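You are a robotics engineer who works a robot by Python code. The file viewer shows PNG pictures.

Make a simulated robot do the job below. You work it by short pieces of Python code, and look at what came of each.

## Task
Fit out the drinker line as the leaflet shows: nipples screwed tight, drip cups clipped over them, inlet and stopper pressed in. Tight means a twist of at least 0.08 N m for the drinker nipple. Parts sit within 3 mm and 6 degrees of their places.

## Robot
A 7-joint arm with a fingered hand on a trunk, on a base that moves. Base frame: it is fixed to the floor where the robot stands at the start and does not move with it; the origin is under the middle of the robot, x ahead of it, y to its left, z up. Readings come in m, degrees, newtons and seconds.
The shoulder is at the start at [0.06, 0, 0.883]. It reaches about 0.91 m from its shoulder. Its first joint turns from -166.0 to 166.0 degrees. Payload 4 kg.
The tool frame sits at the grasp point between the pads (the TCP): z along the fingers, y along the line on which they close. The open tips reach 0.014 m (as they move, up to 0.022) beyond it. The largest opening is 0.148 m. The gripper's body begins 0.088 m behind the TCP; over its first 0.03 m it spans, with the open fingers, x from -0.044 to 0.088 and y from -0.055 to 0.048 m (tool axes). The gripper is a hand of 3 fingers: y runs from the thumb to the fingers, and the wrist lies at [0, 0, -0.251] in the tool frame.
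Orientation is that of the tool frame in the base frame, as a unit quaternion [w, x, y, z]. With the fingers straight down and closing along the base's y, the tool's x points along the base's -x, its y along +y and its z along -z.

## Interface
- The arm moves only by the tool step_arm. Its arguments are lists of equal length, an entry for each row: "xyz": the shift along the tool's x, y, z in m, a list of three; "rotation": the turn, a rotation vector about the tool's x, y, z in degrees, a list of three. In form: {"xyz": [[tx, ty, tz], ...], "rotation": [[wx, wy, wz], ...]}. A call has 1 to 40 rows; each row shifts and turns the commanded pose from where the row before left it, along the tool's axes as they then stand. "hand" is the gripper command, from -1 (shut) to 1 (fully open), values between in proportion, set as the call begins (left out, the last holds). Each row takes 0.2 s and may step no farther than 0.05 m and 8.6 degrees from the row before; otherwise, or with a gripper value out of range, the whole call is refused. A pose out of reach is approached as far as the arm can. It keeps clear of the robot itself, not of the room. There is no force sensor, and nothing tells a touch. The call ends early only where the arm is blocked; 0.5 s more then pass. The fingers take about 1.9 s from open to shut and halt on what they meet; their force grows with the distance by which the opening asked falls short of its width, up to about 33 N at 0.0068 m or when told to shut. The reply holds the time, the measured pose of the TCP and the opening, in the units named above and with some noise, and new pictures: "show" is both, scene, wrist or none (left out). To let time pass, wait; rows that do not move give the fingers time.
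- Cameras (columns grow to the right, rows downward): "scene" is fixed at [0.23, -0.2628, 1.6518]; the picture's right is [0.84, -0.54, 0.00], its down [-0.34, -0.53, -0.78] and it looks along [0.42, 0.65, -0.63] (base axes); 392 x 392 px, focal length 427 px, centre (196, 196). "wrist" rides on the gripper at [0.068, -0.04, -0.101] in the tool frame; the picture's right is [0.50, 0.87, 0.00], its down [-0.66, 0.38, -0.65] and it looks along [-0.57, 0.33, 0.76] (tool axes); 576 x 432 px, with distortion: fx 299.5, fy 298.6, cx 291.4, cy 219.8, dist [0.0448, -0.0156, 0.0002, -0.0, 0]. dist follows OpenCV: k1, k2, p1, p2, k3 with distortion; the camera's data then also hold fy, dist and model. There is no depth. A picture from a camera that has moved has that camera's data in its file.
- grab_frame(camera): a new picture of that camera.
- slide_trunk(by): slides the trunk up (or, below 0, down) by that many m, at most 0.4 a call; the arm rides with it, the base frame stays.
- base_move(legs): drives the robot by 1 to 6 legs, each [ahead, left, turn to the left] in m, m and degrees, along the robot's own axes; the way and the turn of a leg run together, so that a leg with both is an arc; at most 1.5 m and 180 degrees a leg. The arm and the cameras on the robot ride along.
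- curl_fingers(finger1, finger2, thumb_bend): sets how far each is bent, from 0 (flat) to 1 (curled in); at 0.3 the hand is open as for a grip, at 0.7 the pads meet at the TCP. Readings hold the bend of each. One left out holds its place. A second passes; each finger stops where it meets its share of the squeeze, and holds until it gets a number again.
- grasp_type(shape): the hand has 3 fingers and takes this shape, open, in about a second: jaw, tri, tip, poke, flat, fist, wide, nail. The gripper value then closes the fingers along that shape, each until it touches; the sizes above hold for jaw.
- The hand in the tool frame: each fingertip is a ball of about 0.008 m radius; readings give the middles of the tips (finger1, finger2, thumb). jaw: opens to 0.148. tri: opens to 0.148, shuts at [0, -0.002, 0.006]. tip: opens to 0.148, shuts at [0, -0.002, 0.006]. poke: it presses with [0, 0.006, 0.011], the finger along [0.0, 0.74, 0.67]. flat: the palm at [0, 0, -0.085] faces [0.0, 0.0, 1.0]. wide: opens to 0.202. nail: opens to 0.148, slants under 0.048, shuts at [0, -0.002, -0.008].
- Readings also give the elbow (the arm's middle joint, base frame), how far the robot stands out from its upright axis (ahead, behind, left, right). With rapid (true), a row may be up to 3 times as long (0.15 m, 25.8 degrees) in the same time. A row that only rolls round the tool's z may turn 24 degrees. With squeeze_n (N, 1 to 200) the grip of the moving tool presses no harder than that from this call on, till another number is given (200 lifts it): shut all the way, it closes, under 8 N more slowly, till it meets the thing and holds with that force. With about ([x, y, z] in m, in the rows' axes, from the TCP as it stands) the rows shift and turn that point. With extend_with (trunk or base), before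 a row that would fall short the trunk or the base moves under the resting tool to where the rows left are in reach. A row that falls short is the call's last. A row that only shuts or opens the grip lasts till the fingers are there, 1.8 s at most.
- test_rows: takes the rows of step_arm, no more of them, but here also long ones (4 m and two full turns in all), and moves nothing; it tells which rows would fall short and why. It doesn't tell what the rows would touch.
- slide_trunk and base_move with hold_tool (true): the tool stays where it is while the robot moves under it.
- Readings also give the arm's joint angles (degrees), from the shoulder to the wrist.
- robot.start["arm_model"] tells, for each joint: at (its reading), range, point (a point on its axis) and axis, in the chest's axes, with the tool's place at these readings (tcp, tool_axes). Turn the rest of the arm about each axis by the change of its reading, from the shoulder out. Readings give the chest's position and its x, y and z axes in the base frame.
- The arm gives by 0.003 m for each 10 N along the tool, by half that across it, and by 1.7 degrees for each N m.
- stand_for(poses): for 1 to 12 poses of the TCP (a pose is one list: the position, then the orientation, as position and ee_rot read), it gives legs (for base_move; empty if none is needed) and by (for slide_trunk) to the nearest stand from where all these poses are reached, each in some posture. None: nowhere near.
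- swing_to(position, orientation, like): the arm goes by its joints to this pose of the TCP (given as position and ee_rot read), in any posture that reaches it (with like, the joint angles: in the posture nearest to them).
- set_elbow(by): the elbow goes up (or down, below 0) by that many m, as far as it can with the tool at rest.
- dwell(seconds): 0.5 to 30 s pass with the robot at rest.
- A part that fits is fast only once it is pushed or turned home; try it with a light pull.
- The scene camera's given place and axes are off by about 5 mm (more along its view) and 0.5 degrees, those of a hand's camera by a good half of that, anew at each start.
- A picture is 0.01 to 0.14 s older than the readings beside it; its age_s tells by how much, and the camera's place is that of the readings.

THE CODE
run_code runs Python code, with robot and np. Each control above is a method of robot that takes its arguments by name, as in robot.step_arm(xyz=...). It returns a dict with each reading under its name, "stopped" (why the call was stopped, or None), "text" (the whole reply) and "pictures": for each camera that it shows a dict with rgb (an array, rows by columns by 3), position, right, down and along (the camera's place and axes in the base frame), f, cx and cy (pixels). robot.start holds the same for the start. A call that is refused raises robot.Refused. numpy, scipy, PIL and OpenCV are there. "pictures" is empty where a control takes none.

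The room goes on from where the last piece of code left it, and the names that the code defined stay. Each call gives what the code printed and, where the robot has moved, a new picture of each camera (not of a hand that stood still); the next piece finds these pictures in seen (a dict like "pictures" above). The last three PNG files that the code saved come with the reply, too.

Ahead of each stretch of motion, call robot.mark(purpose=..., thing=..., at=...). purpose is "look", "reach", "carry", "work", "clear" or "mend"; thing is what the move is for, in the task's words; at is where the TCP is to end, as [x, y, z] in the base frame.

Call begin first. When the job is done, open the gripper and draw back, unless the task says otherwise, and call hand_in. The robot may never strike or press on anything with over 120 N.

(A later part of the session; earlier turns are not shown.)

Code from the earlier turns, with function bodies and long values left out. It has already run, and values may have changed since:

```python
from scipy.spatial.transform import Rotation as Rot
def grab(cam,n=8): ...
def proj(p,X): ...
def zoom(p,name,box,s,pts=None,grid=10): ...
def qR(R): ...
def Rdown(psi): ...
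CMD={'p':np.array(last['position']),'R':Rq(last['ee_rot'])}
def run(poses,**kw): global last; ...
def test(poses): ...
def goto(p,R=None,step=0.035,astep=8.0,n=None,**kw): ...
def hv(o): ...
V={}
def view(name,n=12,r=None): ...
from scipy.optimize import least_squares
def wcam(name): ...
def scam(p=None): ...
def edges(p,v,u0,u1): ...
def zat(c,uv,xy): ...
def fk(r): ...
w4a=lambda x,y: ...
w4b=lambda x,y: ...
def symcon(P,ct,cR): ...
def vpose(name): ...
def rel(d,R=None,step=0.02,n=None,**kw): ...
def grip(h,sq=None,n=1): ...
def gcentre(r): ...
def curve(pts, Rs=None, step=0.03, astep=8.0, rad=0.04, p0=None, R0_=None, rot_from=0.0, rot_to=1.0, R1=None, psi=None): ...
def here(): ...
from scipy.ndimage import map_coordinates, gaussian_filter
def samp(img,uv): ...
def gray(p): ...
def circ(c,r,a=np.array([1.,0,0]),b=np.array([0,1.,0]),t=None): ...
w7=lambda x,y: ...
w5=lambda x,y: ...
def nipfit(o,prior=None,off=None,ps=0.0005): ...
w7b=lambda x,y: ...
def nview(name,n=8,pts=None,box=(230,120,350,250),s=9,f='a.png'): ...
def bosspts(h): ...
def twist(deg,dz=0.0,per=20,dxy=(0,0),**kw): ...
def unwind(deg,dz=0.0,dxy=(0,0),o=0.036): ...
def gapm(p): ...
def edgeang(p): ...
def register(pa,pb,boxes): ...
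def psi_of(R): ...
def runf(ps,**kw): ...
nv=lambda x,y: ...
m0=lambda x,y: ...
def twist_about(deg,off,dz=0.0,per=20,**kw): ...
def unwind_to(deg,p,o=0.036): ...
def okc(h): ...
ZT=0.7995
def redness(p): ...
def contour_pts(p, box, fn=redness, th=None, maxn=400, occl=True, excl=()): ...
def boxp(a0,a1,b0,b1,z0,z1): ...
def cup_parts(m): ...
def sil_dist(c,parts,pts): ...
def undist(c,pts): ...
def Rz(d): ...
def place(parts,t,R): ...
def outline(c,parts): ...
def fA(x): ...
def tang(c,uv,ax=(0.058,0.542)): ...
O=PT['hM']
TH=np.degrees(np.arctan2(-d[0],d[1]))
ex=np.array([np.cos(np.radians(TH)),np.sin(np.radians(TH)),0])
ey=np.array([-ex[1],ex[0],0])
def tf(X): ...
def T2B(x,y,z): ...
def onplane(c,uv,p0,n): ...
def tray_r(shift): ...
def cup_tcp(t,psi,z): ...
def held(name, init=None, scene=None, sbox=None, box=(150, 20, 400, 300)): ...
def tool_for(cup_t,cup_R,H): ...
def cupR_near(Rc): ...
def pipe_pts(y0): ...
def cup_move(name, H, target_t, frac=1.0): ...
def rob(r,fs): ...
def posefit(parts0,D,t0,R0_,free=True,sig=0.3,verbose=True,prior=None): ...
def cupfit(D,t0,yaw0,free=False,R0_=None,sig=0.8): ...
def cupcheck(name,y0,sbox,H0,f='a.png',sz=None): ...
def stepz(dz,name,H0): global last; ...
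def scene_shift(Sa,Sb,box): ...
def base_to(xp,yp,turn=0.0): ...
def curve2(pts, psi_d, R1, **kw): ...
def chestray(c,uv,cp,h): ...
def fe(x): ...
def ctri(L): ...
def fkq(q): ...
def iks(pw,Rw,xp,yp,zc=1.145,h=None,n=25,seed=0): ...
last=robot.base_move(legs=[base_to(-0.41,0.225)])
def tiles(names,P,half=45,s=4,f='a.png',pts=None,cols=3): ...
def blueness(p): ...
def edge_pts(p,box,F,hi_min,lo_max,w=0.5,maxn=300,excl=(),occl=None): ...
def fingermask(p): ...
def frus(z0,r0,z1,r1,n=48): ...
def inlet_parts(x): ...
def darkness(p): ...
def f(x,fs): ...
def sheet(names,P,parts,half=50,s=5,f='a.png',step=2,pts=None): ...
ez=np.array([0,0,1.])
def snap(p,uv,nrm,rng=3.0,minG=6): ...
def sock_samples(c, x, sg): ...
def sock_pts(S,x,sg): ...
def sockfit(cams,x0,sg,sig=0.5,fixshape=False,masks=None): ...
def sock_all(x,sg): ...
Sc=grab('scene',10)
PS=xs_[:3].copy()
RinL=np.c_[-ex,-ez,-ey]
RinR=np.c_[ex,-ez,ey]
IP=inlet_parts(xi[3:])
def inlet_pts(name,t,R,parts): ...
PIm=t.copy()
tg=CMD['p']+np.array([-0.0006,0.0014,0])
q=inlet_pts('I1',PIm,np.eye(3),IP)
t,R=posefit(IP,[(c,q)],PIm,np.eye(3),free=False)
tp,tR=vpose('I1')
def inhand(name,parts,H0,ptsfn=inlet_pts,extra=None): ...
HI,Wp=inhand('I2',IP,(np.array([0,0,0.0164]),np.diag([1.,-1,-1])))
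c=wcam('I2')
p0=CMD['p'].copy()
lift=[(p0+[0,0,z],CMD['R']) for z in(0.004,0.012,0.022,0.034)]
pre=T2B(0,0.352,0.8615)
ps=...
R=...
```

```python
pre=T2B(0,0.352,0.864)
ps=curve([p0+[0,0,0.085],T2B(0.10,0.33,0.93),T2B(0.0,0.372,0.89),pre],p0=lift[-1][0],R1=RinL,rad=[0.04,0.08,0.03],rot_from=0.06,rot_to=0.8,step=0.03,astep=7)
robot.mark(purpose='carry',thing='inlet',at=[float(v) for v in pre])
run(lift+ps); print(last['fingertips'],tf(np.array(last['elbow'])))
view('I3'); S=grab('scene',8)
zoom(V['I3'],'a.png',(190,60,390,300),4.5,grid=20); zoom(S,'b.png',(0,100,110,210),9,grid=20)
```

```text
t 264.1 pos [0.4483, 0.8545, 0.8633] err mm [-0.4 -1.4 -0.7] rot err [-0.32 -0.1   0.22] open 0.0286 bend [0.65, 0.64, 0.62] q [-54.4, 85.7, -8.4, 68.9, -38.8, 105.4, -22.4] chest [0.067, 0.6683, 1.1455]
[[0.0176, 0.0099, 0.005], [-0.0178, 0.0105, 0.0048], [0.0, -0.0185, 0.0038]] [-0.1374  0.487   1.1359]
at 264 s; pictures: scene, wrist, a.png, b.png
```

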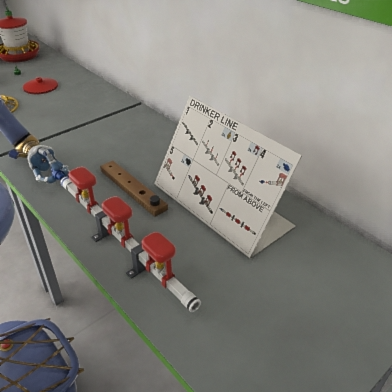

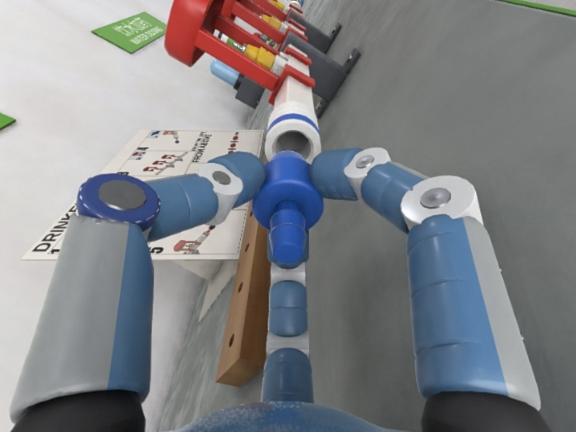

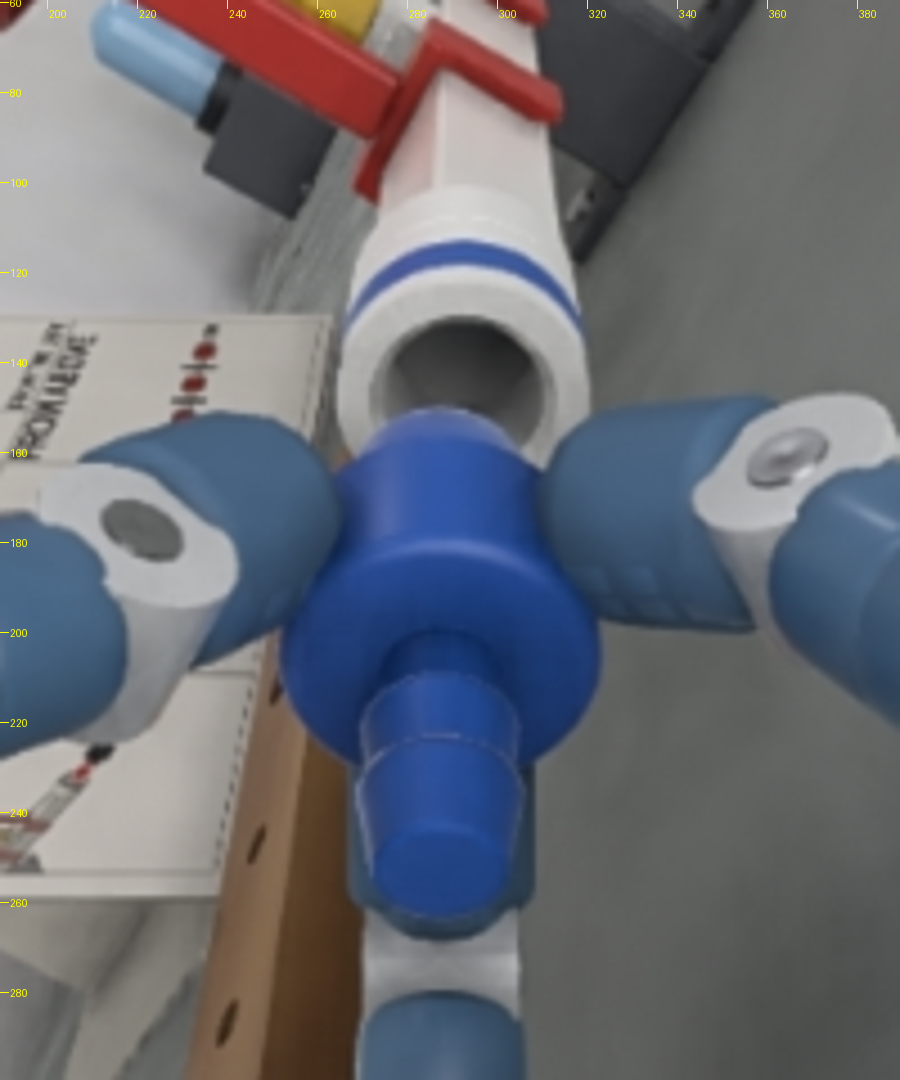

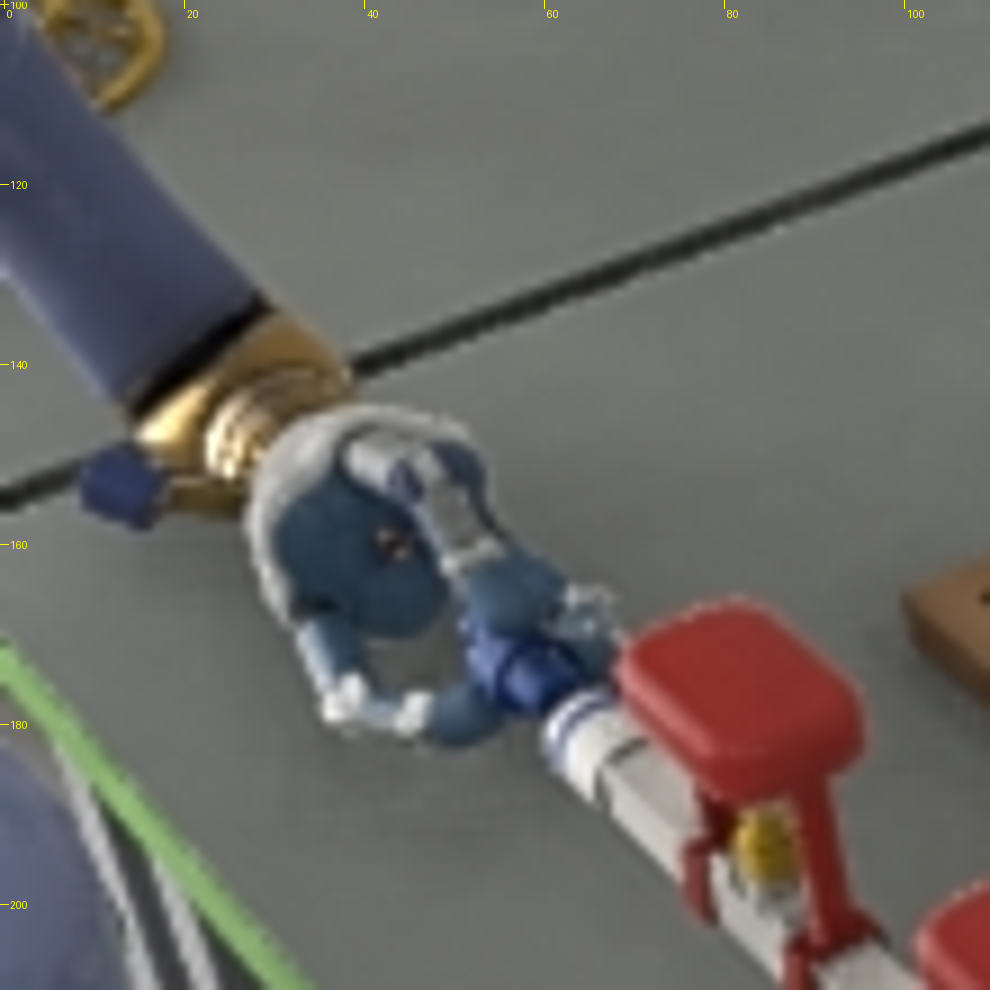

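```python
HI,Wp=inhand('I3',IP,HI); c=wcam('I3'); print('inlet',tf(Wp[0]),'axis',np.round(np.degrees([Wp[1][:,2]@ex,Wp[1][2,2]]),2))
def circfit(name,circs,x0,mk,free,prior=None,rngs=(3,2,1.5,1.2),excl=None,p=None,c=None):
    # circs(x) -> list of (centre,axis a,axis b,radius,angles); snaps them to the edges
    p=V[name] if p is None else p; c=wcam(name) if c is None else c; x=np.array(x0,float)
    def pts(x):
        P=[];T=[]
        for ce,a,b,r,t in circs(x): P.append(circ(ce,r,a,b,t)); T.append(-np.sin(t)[:,None]*a+np.cos(t)[:,None]*b)
        return np.vstack(P),np.vstack(T)
    for rng in rngs:
        P,T=pts(x); uv=proj(c,P); t=proj(c,P+T*1e-4)-uv; t/=np.linalg.norm(t,axis=1)[:,None]; n=np.c_[-t[:,1],t[:,0]]
        d,ok=snap(p,uv,n,rng,minG=3)
        if mk is not None: ok&=mk(uv)
        q=uv+n*d[:,None]
        def f(y):
            z=x.copy(); z[free]=y; return np.r_[rob(((proj(c,pts(z)[0])-q)*n).sum(1)[ok],0.5),[] if prior is None else prior(z)]
        s=least_squares(f,x[free],x_scale=1e-3); x[free]=s.x
    print('n',ok.sum(),'med',round(float(np.median(np.abs(s.fun))),2)); return x,proj(c,pts(x)[0])[ok]
def mouth_circs(sg,c):
    v=np.array(c['position'])-T2B(0,sg*0.3,0.859); a0=np.arctan2(v[2],v@ex); A=lambda w,n:a0+np.radians(np.linspace(-w,w,n))
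    def circs(x):  # X', y mouth, z, chamfer radius, bore radius
        ce=lambda d:T2B(x[0],sg*(x[1]-d),x[2])
        return [(ce(0.0039),ex,ez,0.016,A(65,25)),(ce(0.0118),ex,ez,0.016,A(65,25)),(ce(0),ex,ez,0.016,np.r_[A(125,50)[:10],A(125,50)[-10:]]),(ce(0),ex,ez,x[3],A(125,50))]
    return circs
tp,tR=vpose('I3'); 
for sig in (0.0001,0.01):
    xm,uv=circfit('I3',mouth_circs(1,c),[0,0.2973,0.8592,0.0117],None,[0,1,2,3],prior=lambda z:[(z[1]-0.2973)/sig])
    print(xm)
zoom(V['I3'],'a.png',(245,100,335,280),6,np.vstack([uv,outline(c,place(IP,*Wp))[::3]]),grid=20)
```

```text
in tool mm [-1.1  0.2 16.3] axis [ 1.4 -1.4]
inlet [0.0002 0.3345 0.8624] axis [ 1.17 -1.68]
n 114 med 0.19
[-0.0003  0.2973  0.86    0.0117]
n 114 med 0.21
[-0.0007  0.2984  0.8602  0.0117]
at 264 s; pictures: a.png
```

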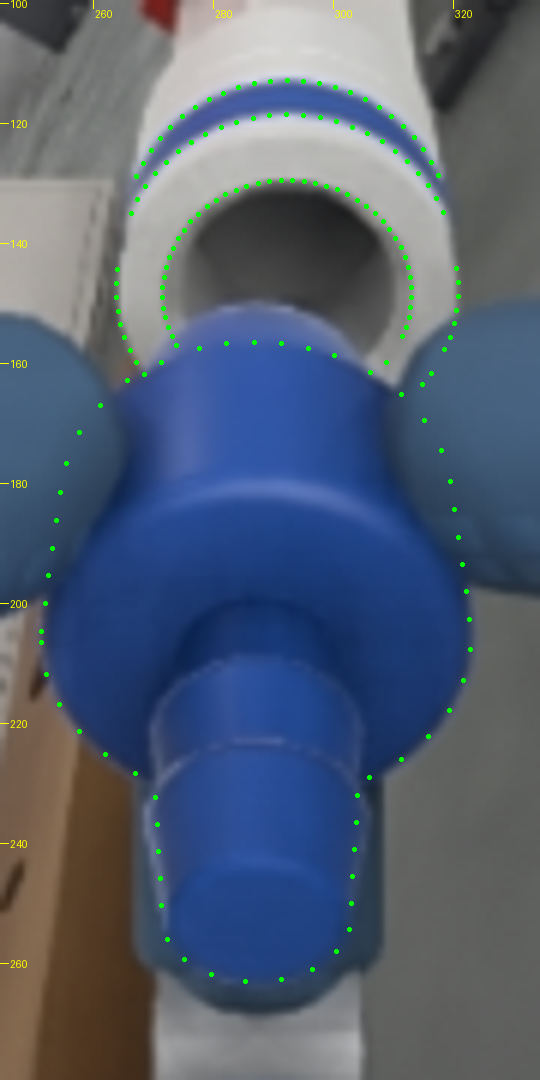

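```python
def part_frame(x,R0_):
    R=Rot.from_rotvec(R0_[:,0]*x[3]*10+R0_[:,1]*x[4]*10).as_matrix()@R0_; return np.array(x[:3]),R
def inlet_circs(c,R0_,t0,plug=False):
    v=np.array(c['position'])-t0; a0=np.arctan2(v@R0_[:,1],v@R0_[:,0]); A=lambda lo,hi,n:a0+np.radians(np.linspace(lo,hi,n))
    def circs(x):
        t,R=part_frame(x,R0_); a,b,z=R.T; g=x[5:]
        out=[(t+z*g[0],a,b,g[1],A(-28,28,16)),(t+z*g[2],a,b,g[3],np.r_[A(80,135,22),A(-135,-80,22)]),(t+z*g[4],a,b,g[5],A(105,255,30)),(t+z*g[4],a,b,g[5],A(-60,60,14))]
        if plug: out.append((t-z*g[6],a,b,g[7],A(-40,40,20)))
        return out
    return circs
c1=wcam('I1'); t1=np.array([0.6467,0.675,0.8211])
g0=[0.0,0.0154,0.0167,0.0154,0.0424,0.0058,0.02,0.0095]
x1,uv1=circfit('I1',inlet_circs(c1,np.eye(3),t1),np.r_[t1,0,0,g0],None,[0,1,5,6,7,8,9,10],prior=lambda z:[(z[5]-0)/0.0001,(z[6]-z[8])/0.0002,(z[9]-0.0424)/0.0005])
print(x1); GI=x1[5:].copy()
for n in ('I0','I2','I3'):
    c=wcam(n); tp,tR=vpose(n); t0,R0_=(tp+tR@np.array([0,0,0.0153]),tR@np.diag([1.,-1,-1])) if n!='I0' else (PIm,np.eye(3))
    x,uv=circfit(n,inlet_circs(c,R0_,t0),np.r_[t0,0,0,GI],None,[0,1,2,3,4],prior=lambda z:[z[3]/0.002,z[4]/0.002,((z[:3]-t0)@R0_[:,2])/0.001])
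    t,R=part_frame(x,R0_); print(n,'in tool',np.round(tR.T@(t-tp)*1e3,2),'axis',np.round(np.degrees(-(tR.T@R)[:2,2]),2))
x3,uv=circfit('I3',inlet_circs(c,R0_,t0,True),x,None,[11],rngs=(5,3,2)); print(x3[11:])
x3b,uv=circfit('I3',inlet_circs(c,R0_,t0,True),x3,None,[11,12],rngs=(2,2)); print(x3b[11:])
print('flange',tf(t),'tip',tf(t-R[:,2]*x3[11]))
zoom(V['I3'],'a.png',(245,140,335,280),7,uv,grid=20); zoom(V['I1'],'b.png',(245,140,335,280),7,uv1,grid=20)
```

```text
n 103 med 0.19
[ 0.6472  0.6751  0.8211  0.      0.     -0.      0.0156  0.0159  0.0156  0.0427  0.0052  0.02    0.0095]
n 104 med 0.17
I0 in tool [ 0.74  1.49 49.83] axis [-0.34 -0.14]
n 103 med 0.17
I2 in tool [-0.13 -0.12 15.1 ] axis [0.42 0.57]
n 101 med 0.24
I3 in tool [-1.05  0.26 15.75] axis [ 0.84 -0.86]
n 123 med 0.2
[0.0171 0.0095]
n 123 med 0.2
[0.0168 0.0096]
flange [0.0002 0.335  0.8623] tip [-0.      0.318   0.8627]
at 264 s; pictures: a.png, b.png
```

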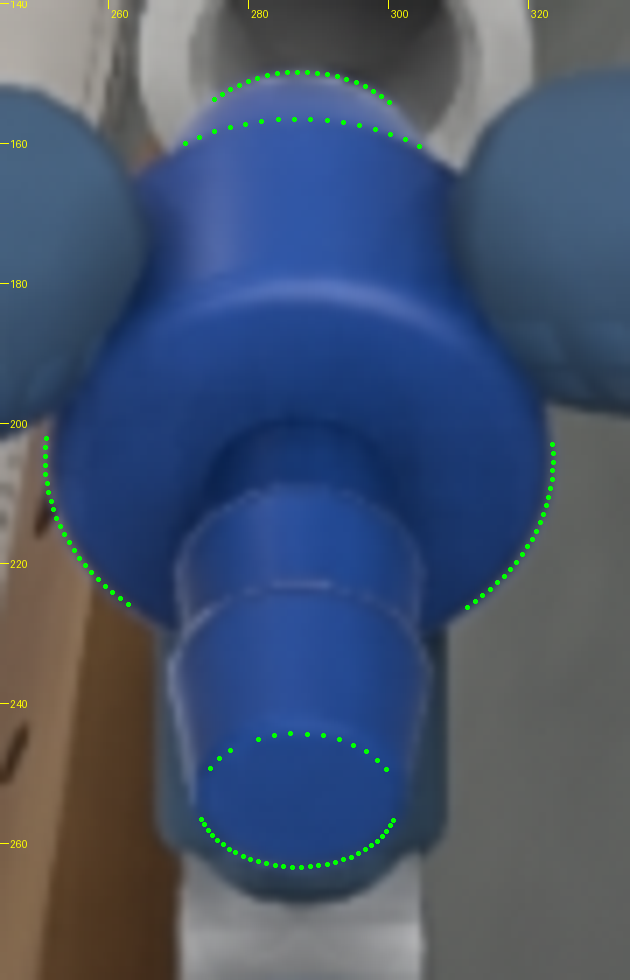

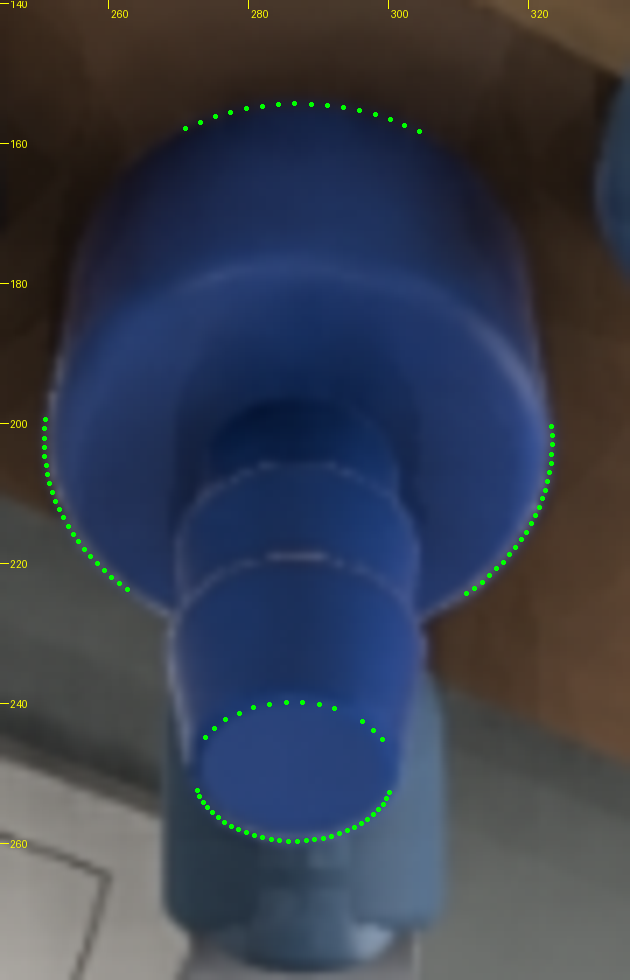

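```python
HI=(tR.T@(t-tp),tR.T@R); GI=x3b[5:].copy()
def inlet_check(name,plug=True,mouth=True):
    view(name); c=wcam(name); tp,tR=vpose(name); t0,R0_=tp+tR@HI[0],tR@HI[1]
    x,uv=circfit(name,inlet_circs(c,R0_,t0,plug),np.r_[t0,0,0,GI],None,[0,1,2,3,4],prior=lambda z:[z[3]/0.002,z[4]/0.002,((z[:3]-t0)@R0_[:,2])/0.001],rngs=(4,2,1.5,1.2))
    t,R=part_frame(x,R0_); print('in tool',np.round(tR.T@(t-tp)*1e3,2),'axis',np.round(np.degrees(-(tR.T@R)[:2,2]),2),'flange',tf(t),'tip',tf(t-R[:,2]*0.018),'axis X,z',np.round(np.degrees([R[:,2]@ex,R[2,2]]),2))
    xm,uv2=circfit(name,lambda x:mouth_circs(1,c)(x)[:2]+([ (lambda k:(k[0],k[1],k[2],k[3],k[4][12:-12]))(mouth_circs(1,c)(x)[3]) ] if mouth else []),[-0.0004,0.2977,0.860,0.0117],None,[0,1,2],prior=lambda z:[(z[1]-0.2977)/0.0003],rngs=(4,2,1.5,1.2)); print('mouth',xm[:3])
    zoom(V[name],'a.png',(240,100,340,280),6,np.vstack([uv,uv2]),grid=20); print(last['fingertips']); return t,R,xm
d=-0.0005*ex-0.0026*ez-0.015*ey; p0=CMD['p'].copy()
robot.mark(purpose='carry',thing='inlet',at=[float(v) for v in p0+d])
run([(p0+np.array([1,1,1])*(d+0.015*ey)*a-0.015*ey*b,CMD['R']) for a,b in((0.5,0.3),(0.9,0.7),(1,1))])
t,R,xm=inlet_check('I4')
```

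```text
t 265.2 pos [0.4496, 0.838, 0.8604] err mm [-0.8 -3.  -1. ] rot err [-0.16 -0.09  0.22] open 0.0286 bend [0.64, 0.64, 0.62] q [-53.7, 84.9, -8.7, 72.1, -39.1, 102.9, -21.2] chest [0.067, 0.6683, 1.1455]
n 122 med 0.18
in tool [-1.06  0.4  15.94] axis [ 0.83 -0.91] flange [-0.0007  0.3187  0.8597] tip [-0.0009  0.3007  0.8601] axis X,z [ 0.62 -1.06]
n 76 med 0.18
mouth [-0.0012  0.2977  0.8604]
[[0.0176, 0.0099, 0.005], [-0.0168, 0.0113, 0.0048], [0.0, -0.0185, 0.0038]]
at 265 s; pictures: scene, wrist, a.png
```

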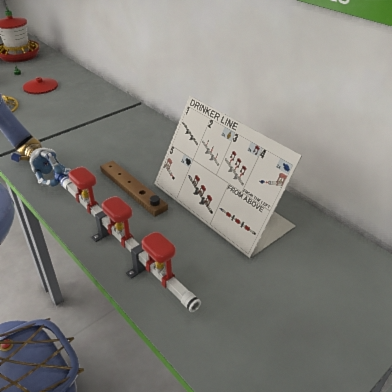

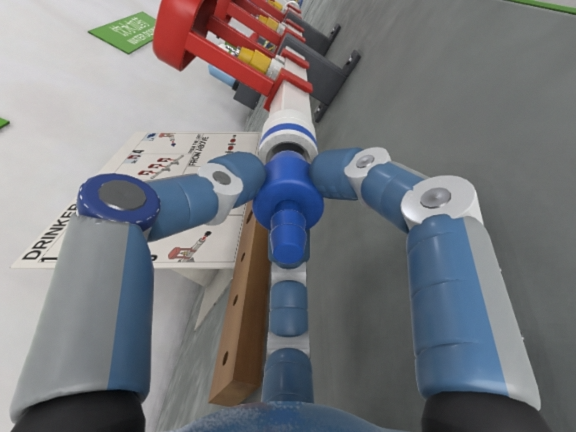

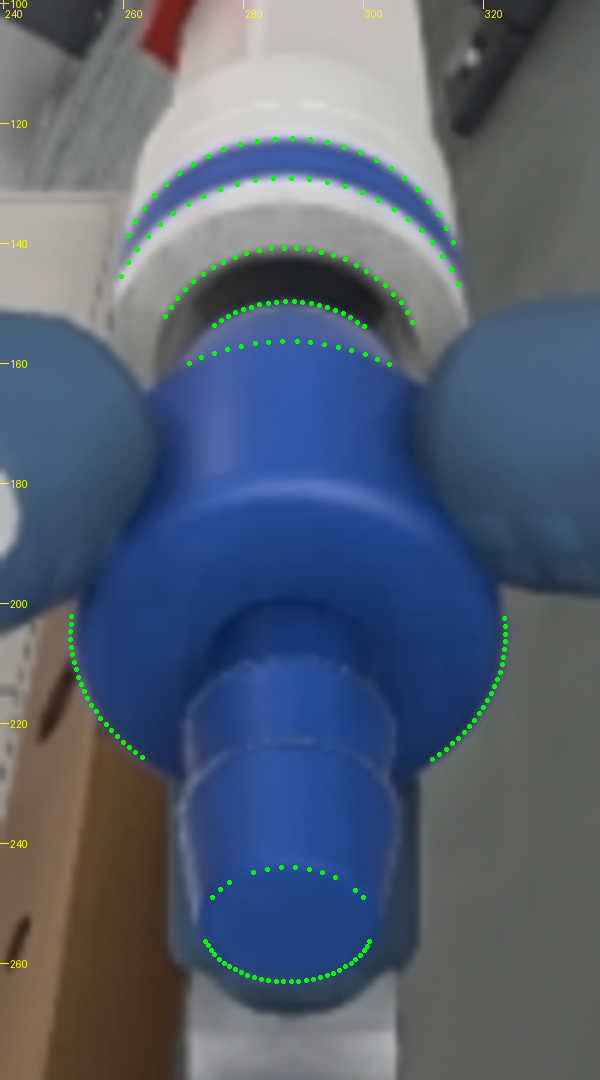

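```python
p0=CMD['p'].copy(); d=-0.0002*ex+0.0003*ez
robot.mark(purpose='work',thing='inlet',at=[float(v) for v in p0+d-0.021*ey])
run([(p0+d-a*ey,CMD['R']) for a in(0.003,0.006,0.010,0.014,0.018,0.021,0.024)])
print('err along Y',(np.array(last['position'])-CMD['p'])@ey)
t,R,xm=inlet_check('I5',plug=False,mouth=False)
```

```text
t 266.9 pos [0.4533, 0.8167, 0.8608] err mm [-0.4 -0.5 -0.9] rot err [-0.16 -0.01  0.3 ] open 0.0285 bend [0.65, 0.64, 0.63] q [-52.8, 83.3, -9.3, 77.1, -39.8, 99.4, -19.6] chest [0.0679, 0.6678, 1.1455]
err along Y -0.0004321379538438559
n 101 med 0.28
in tool [-0.55  0.26 15.1 ] axis [ 0.93 -0.76] flange [-0.0012  0.2979  0.8607] tip [-0.0014  0.2799  0.8609] axis X,z [ 0.61 -0.92]
n 41 med 0.15
mouth [-0.0011  0.2977  0.8607]
[[0.0157, 0.0103, 0.0045], [-0.0181, 0.0106, 0.0049], [0.0, -0.0185, 0.0038]]
at 267 s; pictures: scene, wrist, a.png
```

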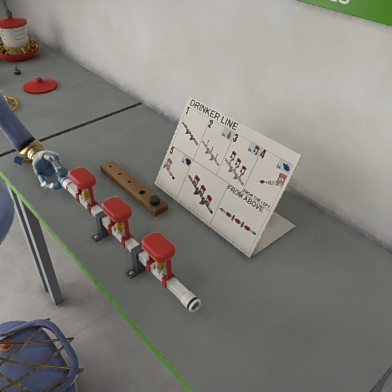

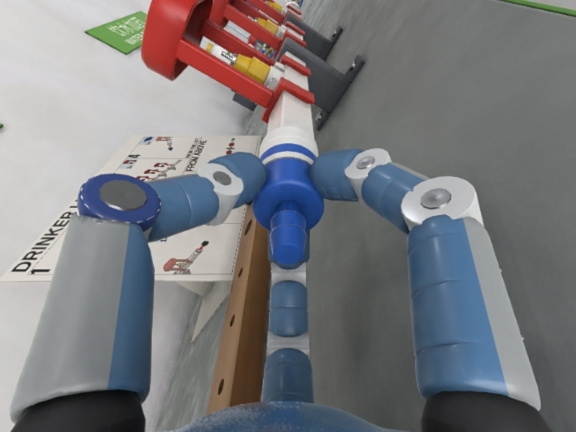

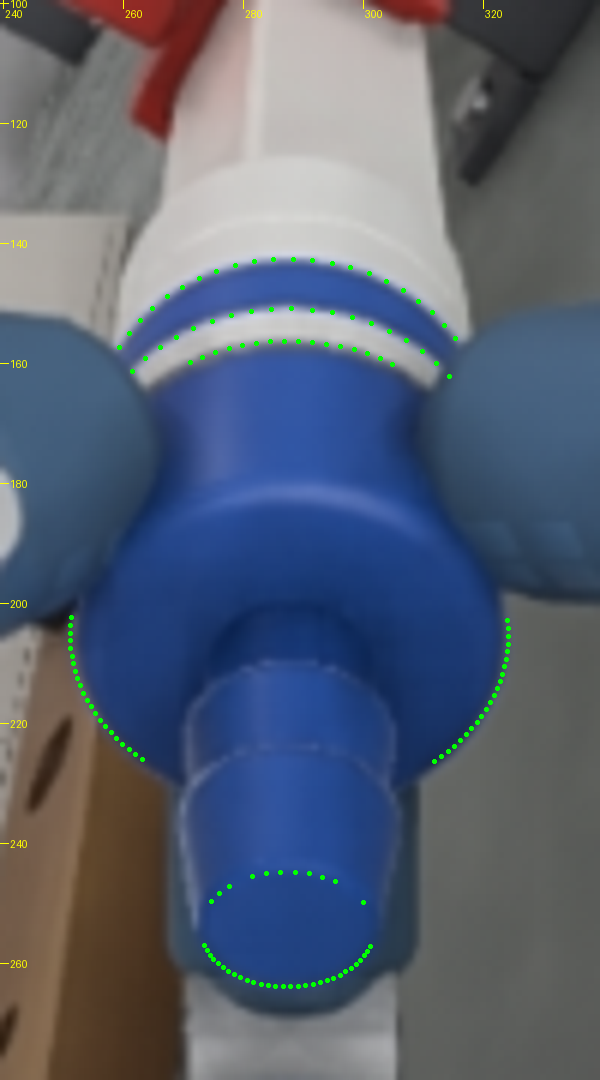

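```python
p1=CMD['p'].copy(); S1=grab('scene',10)
run([(p1-a*ey,CMD['R']) for a in(0.002,0.004,0.0055)])
print('err along Y',(np.array(last['position'])-CMD['p'])@ey)
t,R,xm=inlet_check('I6',plug=False,mouth=False); S2_=grab('scene',10)
```

```text
t 267.7 pos [0.4538, 0.8153, 0.8608] err mm [-0.8  3.5 -0.9] rot err [ 0.01 -0.08  0.38] open 0.0286 bend [0.65, 0.64, 0.62] q [-52.7, 83.3, -9.4, 77.4, -39.9, 99.1, -19.6] chest [0.0669, 0.6684, 1.1454]
err along Y 0.0036095262397276584
n 100 med 0.28
in tool [-0.64  0.17 14.82] axis [ 1.47 -0.38] flange [-0.0007  0.2963  0.8603] tip [-0.001   0.2783  0.8604] axis X,z [ 1.09 -0.35]
n 41 med 0.15
mouth [-0.0014  0.2977  0.8607]
[[0.0157, 0.0103, 0.0045], [-0.0176, 0.0099, 0.0052], [0.0, -0.0185, 0.0038]]
at 268 s; pictures: scene, wrist, a.png
```

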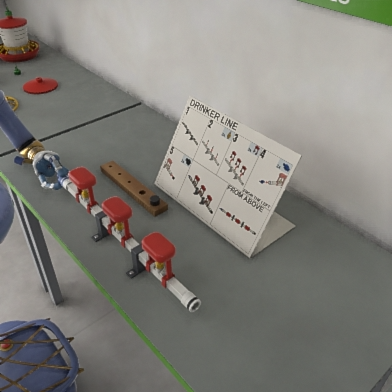

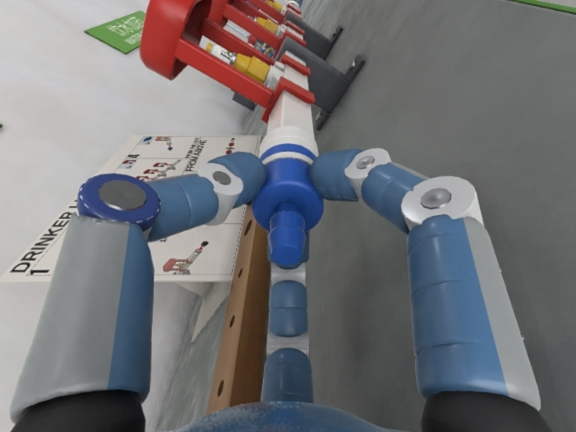

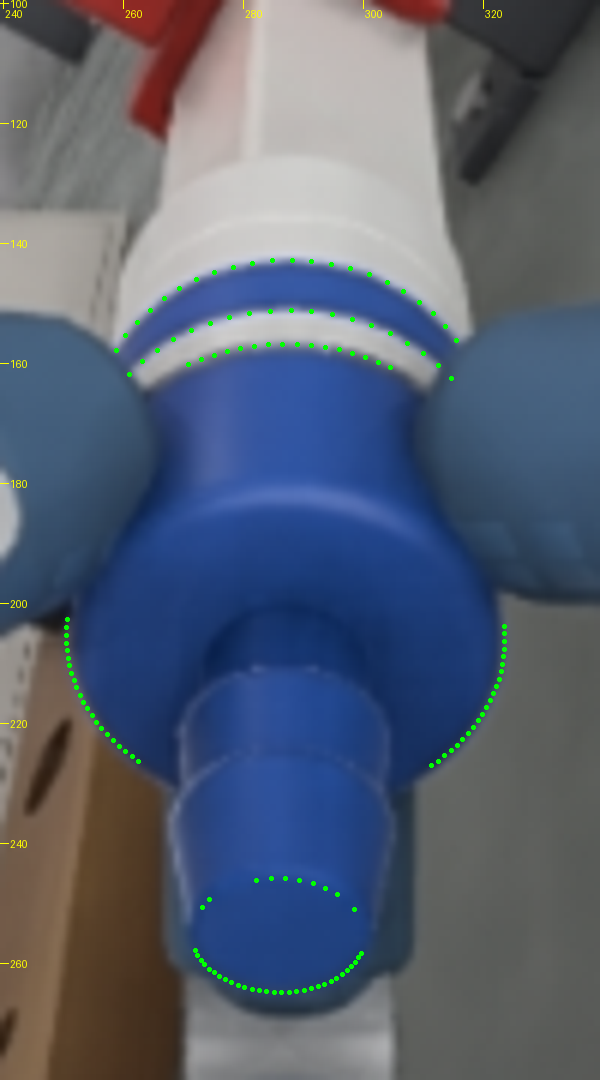

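```python
run([(p1+a*ey,CMD['R']) for a in(-0.002,0.001,0.0035)])
print('err along Y',(np.array(last['position'])-CMD['p'])@ey,tf(np.array(last['position'])))
t,R,xm=inlet_check('I7',plug=False,mouth=False)
def gap_px(name):
    g=V[name]['rgb'].astype(float)[135:165,284:292,0].mean(1); s=np.linspace(0,29,291); gi=map_coordinates(g,[s],order=3); th=(g.max()+g.min())/2
    return np.round(135+s[np.nonzero(np.diff(gi>th))[0]],2)
for n in('I5','I6','I7'): print(n,gap_px(n),tf(V[n]['tp']))
```

```text
t 268.5 pos [0.4534, 0.8158, 0.8603] err mm [ 0.2 -4.9 -1.4] rot err [-0.17  0.07  0.22] open 0.0284 bend [0.65, 0.64, 0.62] q [-52.8, 83.5, -9.3, 76.7, -39.8, 99.6, -19.8] chest [0.0682, 0.6671, 1.1465]
err along Y -0.004837055613774047 [-0.0012  0.3117  0.8603]
n 102 med 0.22
in tool [-0.66  0.15 15.41] axis [ 1.17 -0.37] flange [-0.0007  0.2968  0.8598] tip [-0.001   0.2788  0.86  ] axis X,z [ 1.04 -0.43]
n 42 med 0.15
mouth [-0.0012  0.2977  0.86  ]
[[0.0157, 0.0103, 0.0045], [-0.0176, 0.0099, 0.0052], [0.0, -0.0185, 0.0038]]
I5 [142.9 150.8 156.5] [-0.0012  0.3126  0.8608]
I6 [143.1 151.2 157. ] [-0.0009  0.3111  0.8608]
I7 [142.6 150.4 156.3] [-0.0012  0.3117  0.8603]
at 269 s; pictures: scene, wrist, a.png
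```

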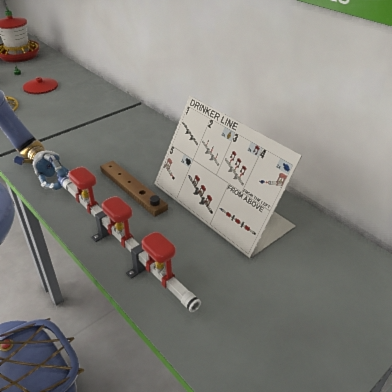

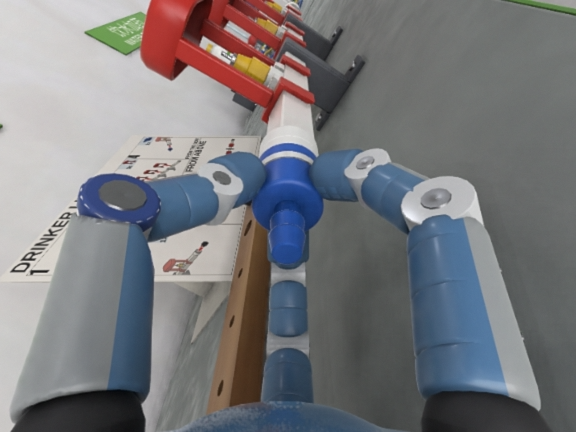

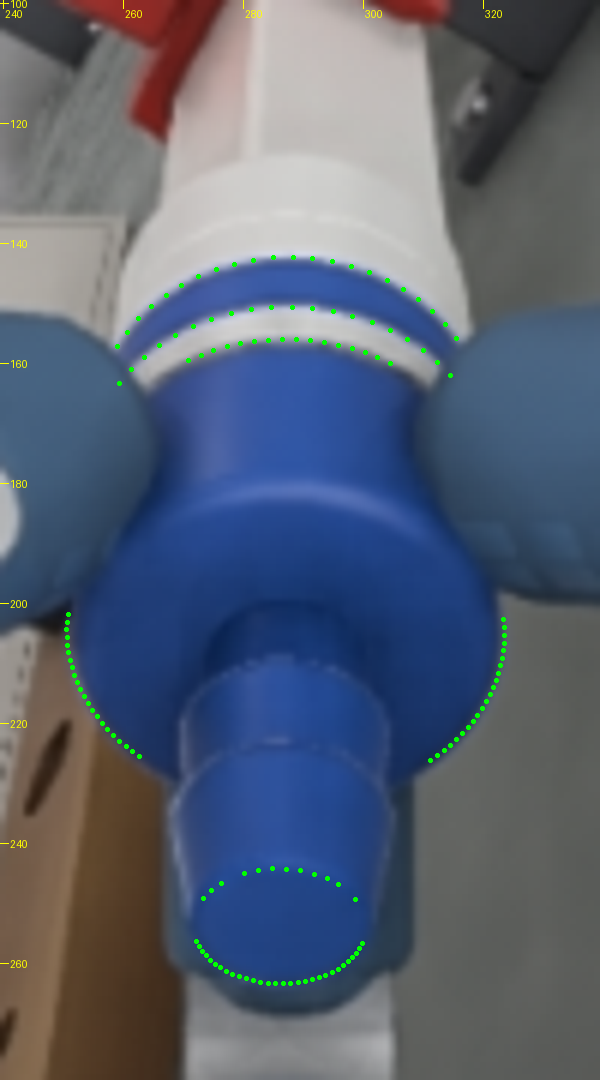

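```python
RpS=Rdown(TH-60); RinR1=Rot.from_rotvec(ex*np.pi/2).as_matrix()@RpS
print(np.round(np.c_[ex,ey,ez].T@RinR1,2)); print('finger1 dir',np.round(np.c_[ex,ey,ez].T@RinR1@[0.866,0.5,0],2))
for nm,Rw in(('f1 up',RinR1),('thumb up',RinR)):
  for yb in(-0.18,-0.223):
    for Y in (-0.352,-0.31):
        o=iks(T2B(0,Y,0.8596),Rw,-0.403,yb,n=12)
        for k in o[:2]: print(nm,yb,Y,round(k[0],1),np.round(k[1]),k[2])
# body outline check
tp,tR=vpose('C10'); c=scam(); pts=[]
for z in(-0.10,-0.12):
    a=np.linspace(0,2*np.pi,60); pts.append(tp+np.c_[0.044*np.cos(a),0.048*np.sin(a),np.full(60,z)]@tR.T)
pts.append(tp+np.array([[sx*0.044,sy*0.048,-0.11] for sx in(-1,1) for sy in(-1,1)])@tR.T)
zoom(Sc,'a.png',(45,90,125,170),11,proj(c,np.vstack(pts)),grid=20)
tp,tR=vpose('I3'); pts=[tp+np.c_[0.044*np.cos(a),0.048*np.sin(a),np.full(60,z)]@tR.T for z in(-0.11,)]; pts.append(tp+np.array([[sx*0.044,sy*0.048,-0.11] for sx in(-1,1) for sy in(-1,1)])@tR.T)
zoom(S,'b.png',(5,125,75,195),12,proj(c,np.vstack(pts)),grid=20)
```

```text
[[-0.5   0.87  0.  ]
 [-0.   -0.    1.  ]
 [ 0.87  0.5   0.  ]]
finger1 dir [ 0. -0.  1.]
f1 up -0.18 -0.352 9.8 [ 70.  96.  37.  57.  13. 105. -78.] [-0.2072 -0.4834  1.0805]
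f1 up -0.18 -0.352 6.8 [  62.   92.   22.   57. -154. -108.   93.] [-0.1752 -0.4707  1.1001]
f1 up -0.18 -0.31 18.9 [ 72.  95.  41.  69.  10.  96. -78.] [-0.2193 -0.4903  1.0897]
f1 up -0.18 -0.31 8.9 [  63.   89.   25.   69. -155. -100.   92.] [-0.178  -0.4745  1.1182]
f1 up -0.223 -0.352 19.1 [ 72.  95.  41.  69.  10.  96. -77.] [-0.2198 -0.5335  1.0895]
f1 up -0.223 -0.352 10.6 [  62.   88.   23.   69. -153. -100.   90.] [-0.1726 -0.5147  1.1212]
f1 up -0.223 -0.31 25.8 [ 69.  91.  36.  78.  16.  89. -83.] [-0.2038 -0.5299  1.1116]
f1 up -0.223 -0.31 15.3 [  50.   83.    8.   78. -139. -100.   78.] [-0.1215 -0.4791  1.1504]
thumb up -0.18 -0.352 9.8 [ 70.  96.  37.  57.  13. 105.  42.] [-0.2068 -0.4833  1.0808]
thumb up -0.18 -0.352 6.1 [  61.   91.   19.   57. -152. -109. -148.] [-0.1696 -0.4677  1.1024]
thumb up -0.18 -0.31 17.9 [69. 92. 35. 69. 16. 97. 38.] [-0.2047 -0.486   1.1014]
thumb up -0.18 -0.31 13.7 [  60.   88.   19.   69. -150. -101. -152.] [-0.163  -0.4662  1.125 ]
thumb up -0.223 -0.352 18.1 [69. 92. 35. 69. 16. 97. 38.] [-0.2045 -0.529   1.1018]
thumb up -0.223 -0.352 13.8 [  60.   87.   19.   69. -150. -101. -152.] [-0.1623 -0.5087  1.1257]
thumb up -0.223 -0.31 25.1 [68. 90. 33. 78. 19. 90. 35.] [-0.1962 -0.5269  1.1171]
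thumb up -0.223 -0.31 15.9 [  58.   85.   19.   78. -148.  -95. -155.] [-0.1534 -0.5036  1.1409]
at 269 s; pictures: a.png, b.png
```

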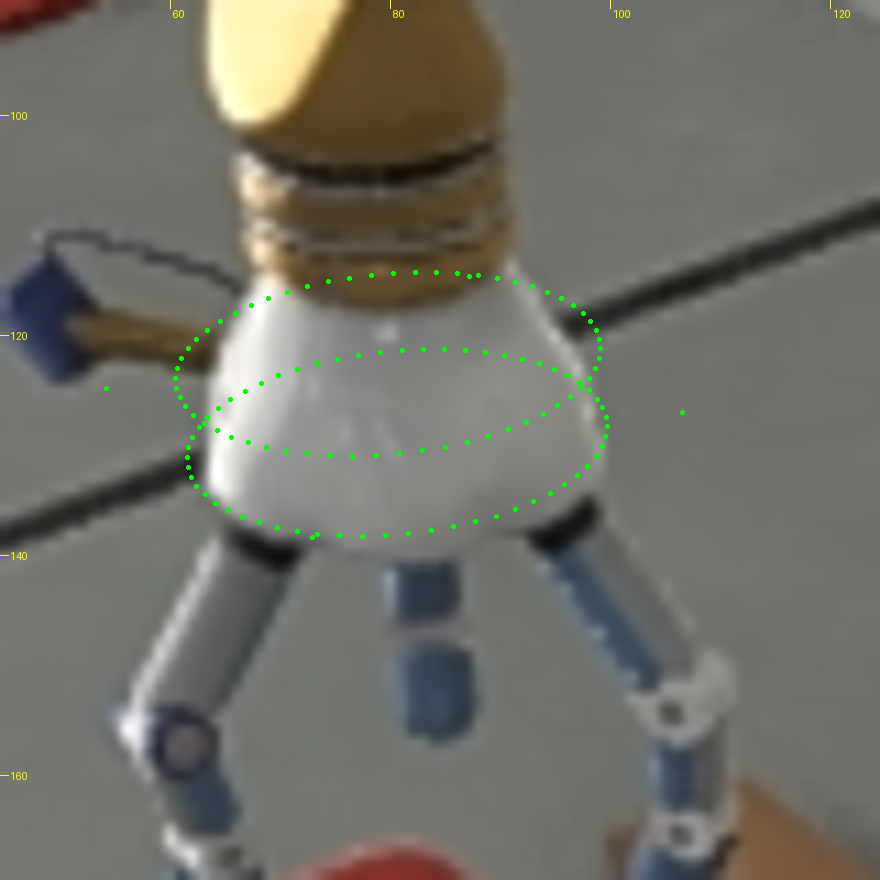

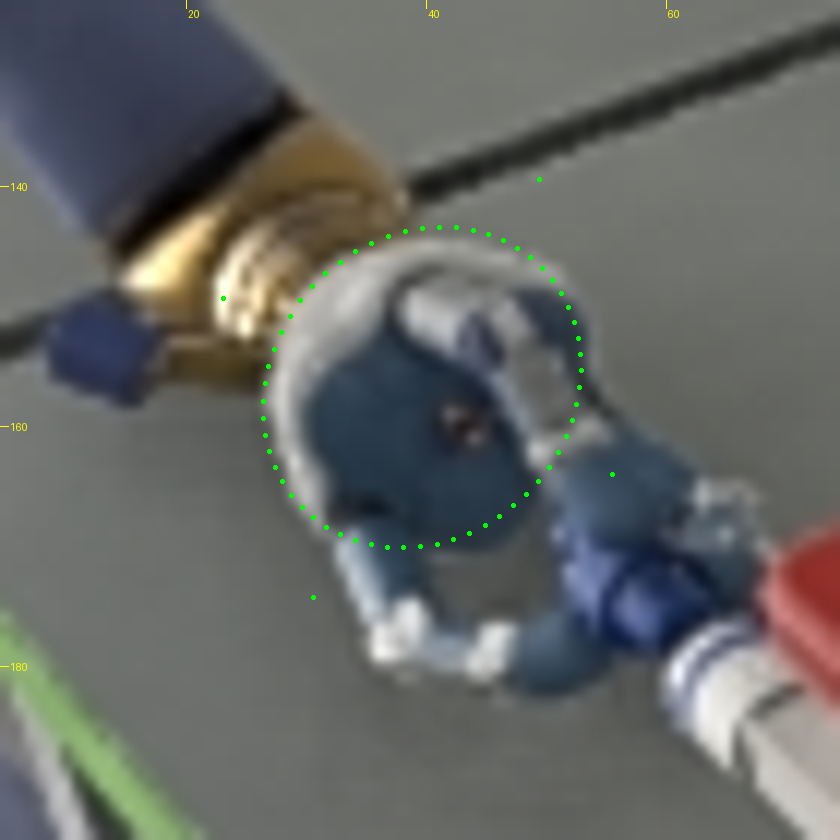

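```python
def hand_cloud(op=0.046):
    P=[]; r=op*0.5*(0.074/0.074)+0.008
    for d in([0.866,0.5],[-0.866,0.5],[0,-1]):
        d=np.array(d)
        for rr,z,rad in((r,0.006,0.009),(r+0.014,-0.012,0.012),(r+0.03,-0.035,0.014),(r+0.018,-0.06,0.014),(0.04,-0.09,0.014)): P.append([*(d*rr),z,rad])
    P+=[[0,0,-0.11,0.05],[0,0,-0.16,0.04],[0,0,-0.21,0.045],[0,0,-0.251,0.05],[0.075,-0.044,-0.11,0.022]]
    return np.array(P)
def boxd(Q,lo,hi): return np.linalg.norm(np.maximum(np.maximum(np.array(lo)-Q,Q-np.array(hi)),0),axis=1)
def clear(ps,op=0.046,extra=None):
    Hc=hand_cloud(op); Hc=Hc if extra is None else np.vstack([Hc,extra]); out=[]
    for p,R in ps:
        W=p+Hc[:,:3]@R.T; Q=np.c_[(W-O)@ex,(W-O)@ey,W[:,2]]; r=Hc[:,3]
        cups=min((boxd(Q,[-0.028,y-0.04,0.85],[0.028,y+0.04,0.96])-r).min() for y in(-0.17,0,0.17))
        pipe=(boxd(Q,[-0.016,-0.298,0.843],[0.016,0.298,0.875])-r).min(); barb=(boxd(Q,[-0.007,0.298,0.852],[0.007,0.341,0.867])-r).min()
        nrm=np.array([-0.26,0,0.15])/0.3; lf=(Q-[0.24,0,0.8])@nrm; side=np.maximum(np.maximum(Q[:,1]-0.174,-0.243-Q[:,1]),0); leaf=(np.hypot(np.maximum(lf,0),side)-r).min()
        out.append([*tf(p),cups,pipe,barb,leaf,(Q[:,2]-r).min()-ZT])
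    print('   X      Y      z    cups   pipe   barb   leaf  table'); print(np.round(np.array(out),3))
RpS=Rdown(TH-120)
pb=p1+0.052*ey
hovS=np.array([PS[0],PS[1],0.866])
back=[(p1+a*ey,CMD['R']) for a in(0.008,0.022,0.038,0.052)]
ps=curve([T2B(0.02,0.375,0.905),T2B(0.13,0.28,0.94),T2B(0.169,0.10,0.93),hovS+[0,0,0.025],hovS],p0=pb,R1=RpS,rad=[0.03,0.08,0.05,0.015],rot_from=0.08,rot_to=0.86,step=0.035,astep=8.4)
print(len(ps)); clear(back+ps); test(back+ps)
```

```text
21
   X      Y      z    cups   pipe   barb   leaf  table
[[-0.001  0.321  0.862  0.096  0.011  0.011  0.239  0.012]
 [-0.001  0.335  0.862  0.11   0.024  0.011  0.248  0.012]
 [-0.001  0.351  0.862  0.126  0.039  0.011  0.259  0.012]
 [-0.001  0.365  0.862  0.14   0.053  0.018  0.269  0.012]
 [ 0.007  0.368  0.877  0.143  0.056  0.016  0.273  0.027]
 [ 0.02   0.37   0.898  0.145  0.059  0.019  0.272  0.051]
 [ 0.034  0.362  0.909  0.135  0.056  0.021  0.26   0.062]
 [ 0.049  0.35   0.914  0.123  0.049  0.025  0.242  0.066]
 [ 0.064  0.337  0.919  0.111  0.047  0.034  0.223  0.07 ]
 [ 0.078  0.325  0.923  0.102  0.052  0.048  0.203  0.076]
 [ 0.092  0.311  0.928  0.093  0.062  0.066  0.183  0.082]
 [ 0.105  0.296  0.931  0.086  0.075  0.085  0.164  0.088]
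 [ 0.116  0.28   0.934  0.08   0.089  0.101  0.146  0.094]
 [ 0.126  0.263  0.935  0.076  0.103  0.115  0.131  0.099]
 [ 0.134  0.244  0.936  0.073  0.108  0.131  0.119  0.103]
 [ 0.141  0.226  0.936  0.07   0.11   0.142  0.113  0.104]
 [ 0.146  0.207  0.936  0.069  0.111  0.152  0.114  0.106]
 [ 0.15   0.187  0.935  0.067  0.112  0.161  0.116  0.107]
 [ 0.154  0.168  0.934  0.067  0.114  0.171  0.101  0.108]
 [ 0.159  0.148  0.933  0.068  0.116  0.182  0.09   0.11 ]
 [ 0.163  0.129  0.931  0.07   0.117  0.191  0.085  0.111]
 [ 0.166  0.11   0.926  0.072  0.116  0.201  0.082  0.109]
 [ 0.169  0.09   0.911  0.075  0.109  0.209  0.075  0.097]
 [ 0.169  0.079  0.883  0.077  0.095  0.21   0.06   0.068]
 [ 0.169  0.079  0.866  0.077  0.09   0.207  0.052  0.051]]
every row is in reach
fingertips at the last pose, as now bent (base frame): [[0.671, 0.62, 0.861], [0.659, 0.589, 0.861], [0.639, 0.616, 0.862]]
at 269 s; pictures: scene, wrist
```

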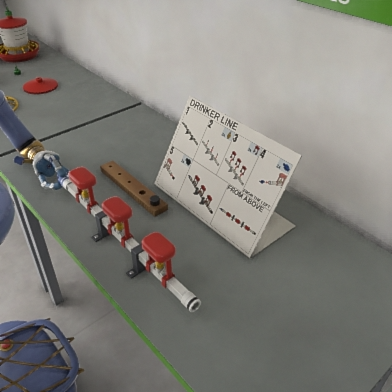

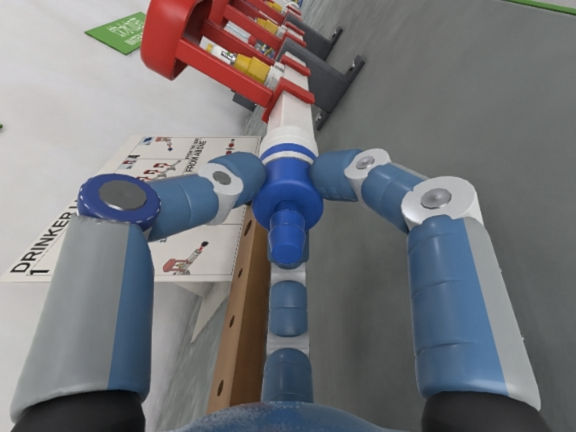

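```python
robot.mark(purpose='clear',thing='inlet',at=[float(v) for v in pb])
run([(p1+0.0002*ey,CMD['R'])]*3,hand=-1,squeeze_n=3)
grip(hv(0.046))
run(back)
view('I8'); c=wcam('I8'); t0=T2B(-0.0008,0.2975,0.860); R0_=np.c_[ex,-ez,ey]
x,uv=circfit('I8',inlet_circs(c,R0_,t0,False),np.r_[t0,0,0,GI],None,[0,1,2,3,4],prior=lambda z:[z[3]/0.002,z[4]/0.002,((z[:3]-t0)@R0_[:,2])/0.002],rngs=(4,2,1.5,1.2)); t,R=part_frame(x,R0_); print(tf(t),np.degrees([R[:,2]@ex,R[2,2]]))
xm,uv2=circfit('I8',lambda x:mouth_circs(1,c)(x)[:2],[-0.0004,0.2977,0.860,0.0117],None,[0,1,2],prior=lambda z:[(z[1]-0.2977)/0.0003],rngs=(4,2,1.5,1.2)); print(xm)
zoom(V['I8'],'a.png',(235,80,345,230),7,np.vstack([uv,uv2]),grid=20); S=grab('scene',10); zoom(S,'b.png',(30,150,100,215),13,grid=20)
```

```text
t 269.6 pos [0.4536, 0.8162, 0.8606] err mm [-0.1 -1.2 -1.1] rot err [-0.16 -0.01  0.3 ] open 0.0291 bend [0.63, 0.63, 0.62] q [-52.7, 83.4, -9.4, 76.9, -39.8, 99.6, -19.8] chest [0.067, 0.6674, 1.1455]
t 270.8 pos [0.4522, 0.8152, 0.86] err mm [-1.5 -2.2 -1.7] rot err [-0.16 -0.01  0.3 ] open 0.0471 bend [0.58, 0.58, 0.57] q [-52.8, 83.3, -9.4, 77.3, -39.8, 99.4, -19.6] chest [0.0669, 0.667, 1.1455]
[[0.0261, 0.0155, 0.0056], [-0.0267, 0.015, 0.0064], [-0.0002, -0.03, 0.0045]]
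t 272.1 pos [0.4465, 0.8647, 0.8608] err mm [ 0.4 -3.9 -0.9] rot err [-0.16 -0.01  0.14] open 0.0453 bend [0.57, 0.58, 0.58] q [-54.9, 86.7, -8.0, 66.1, -38.5, 107.1, -23.0] chest [0.067, 0.6669, 1.1455]
n 103 med 0.2
[0.0008 0.2962 0.8595] [ 1.0207 -0.4182]
n 48 med 0.16
[0.0001 0.2977 0.8599 0.0117]
at 272 s; pictures: scene, wrist, a.png, b.png
```

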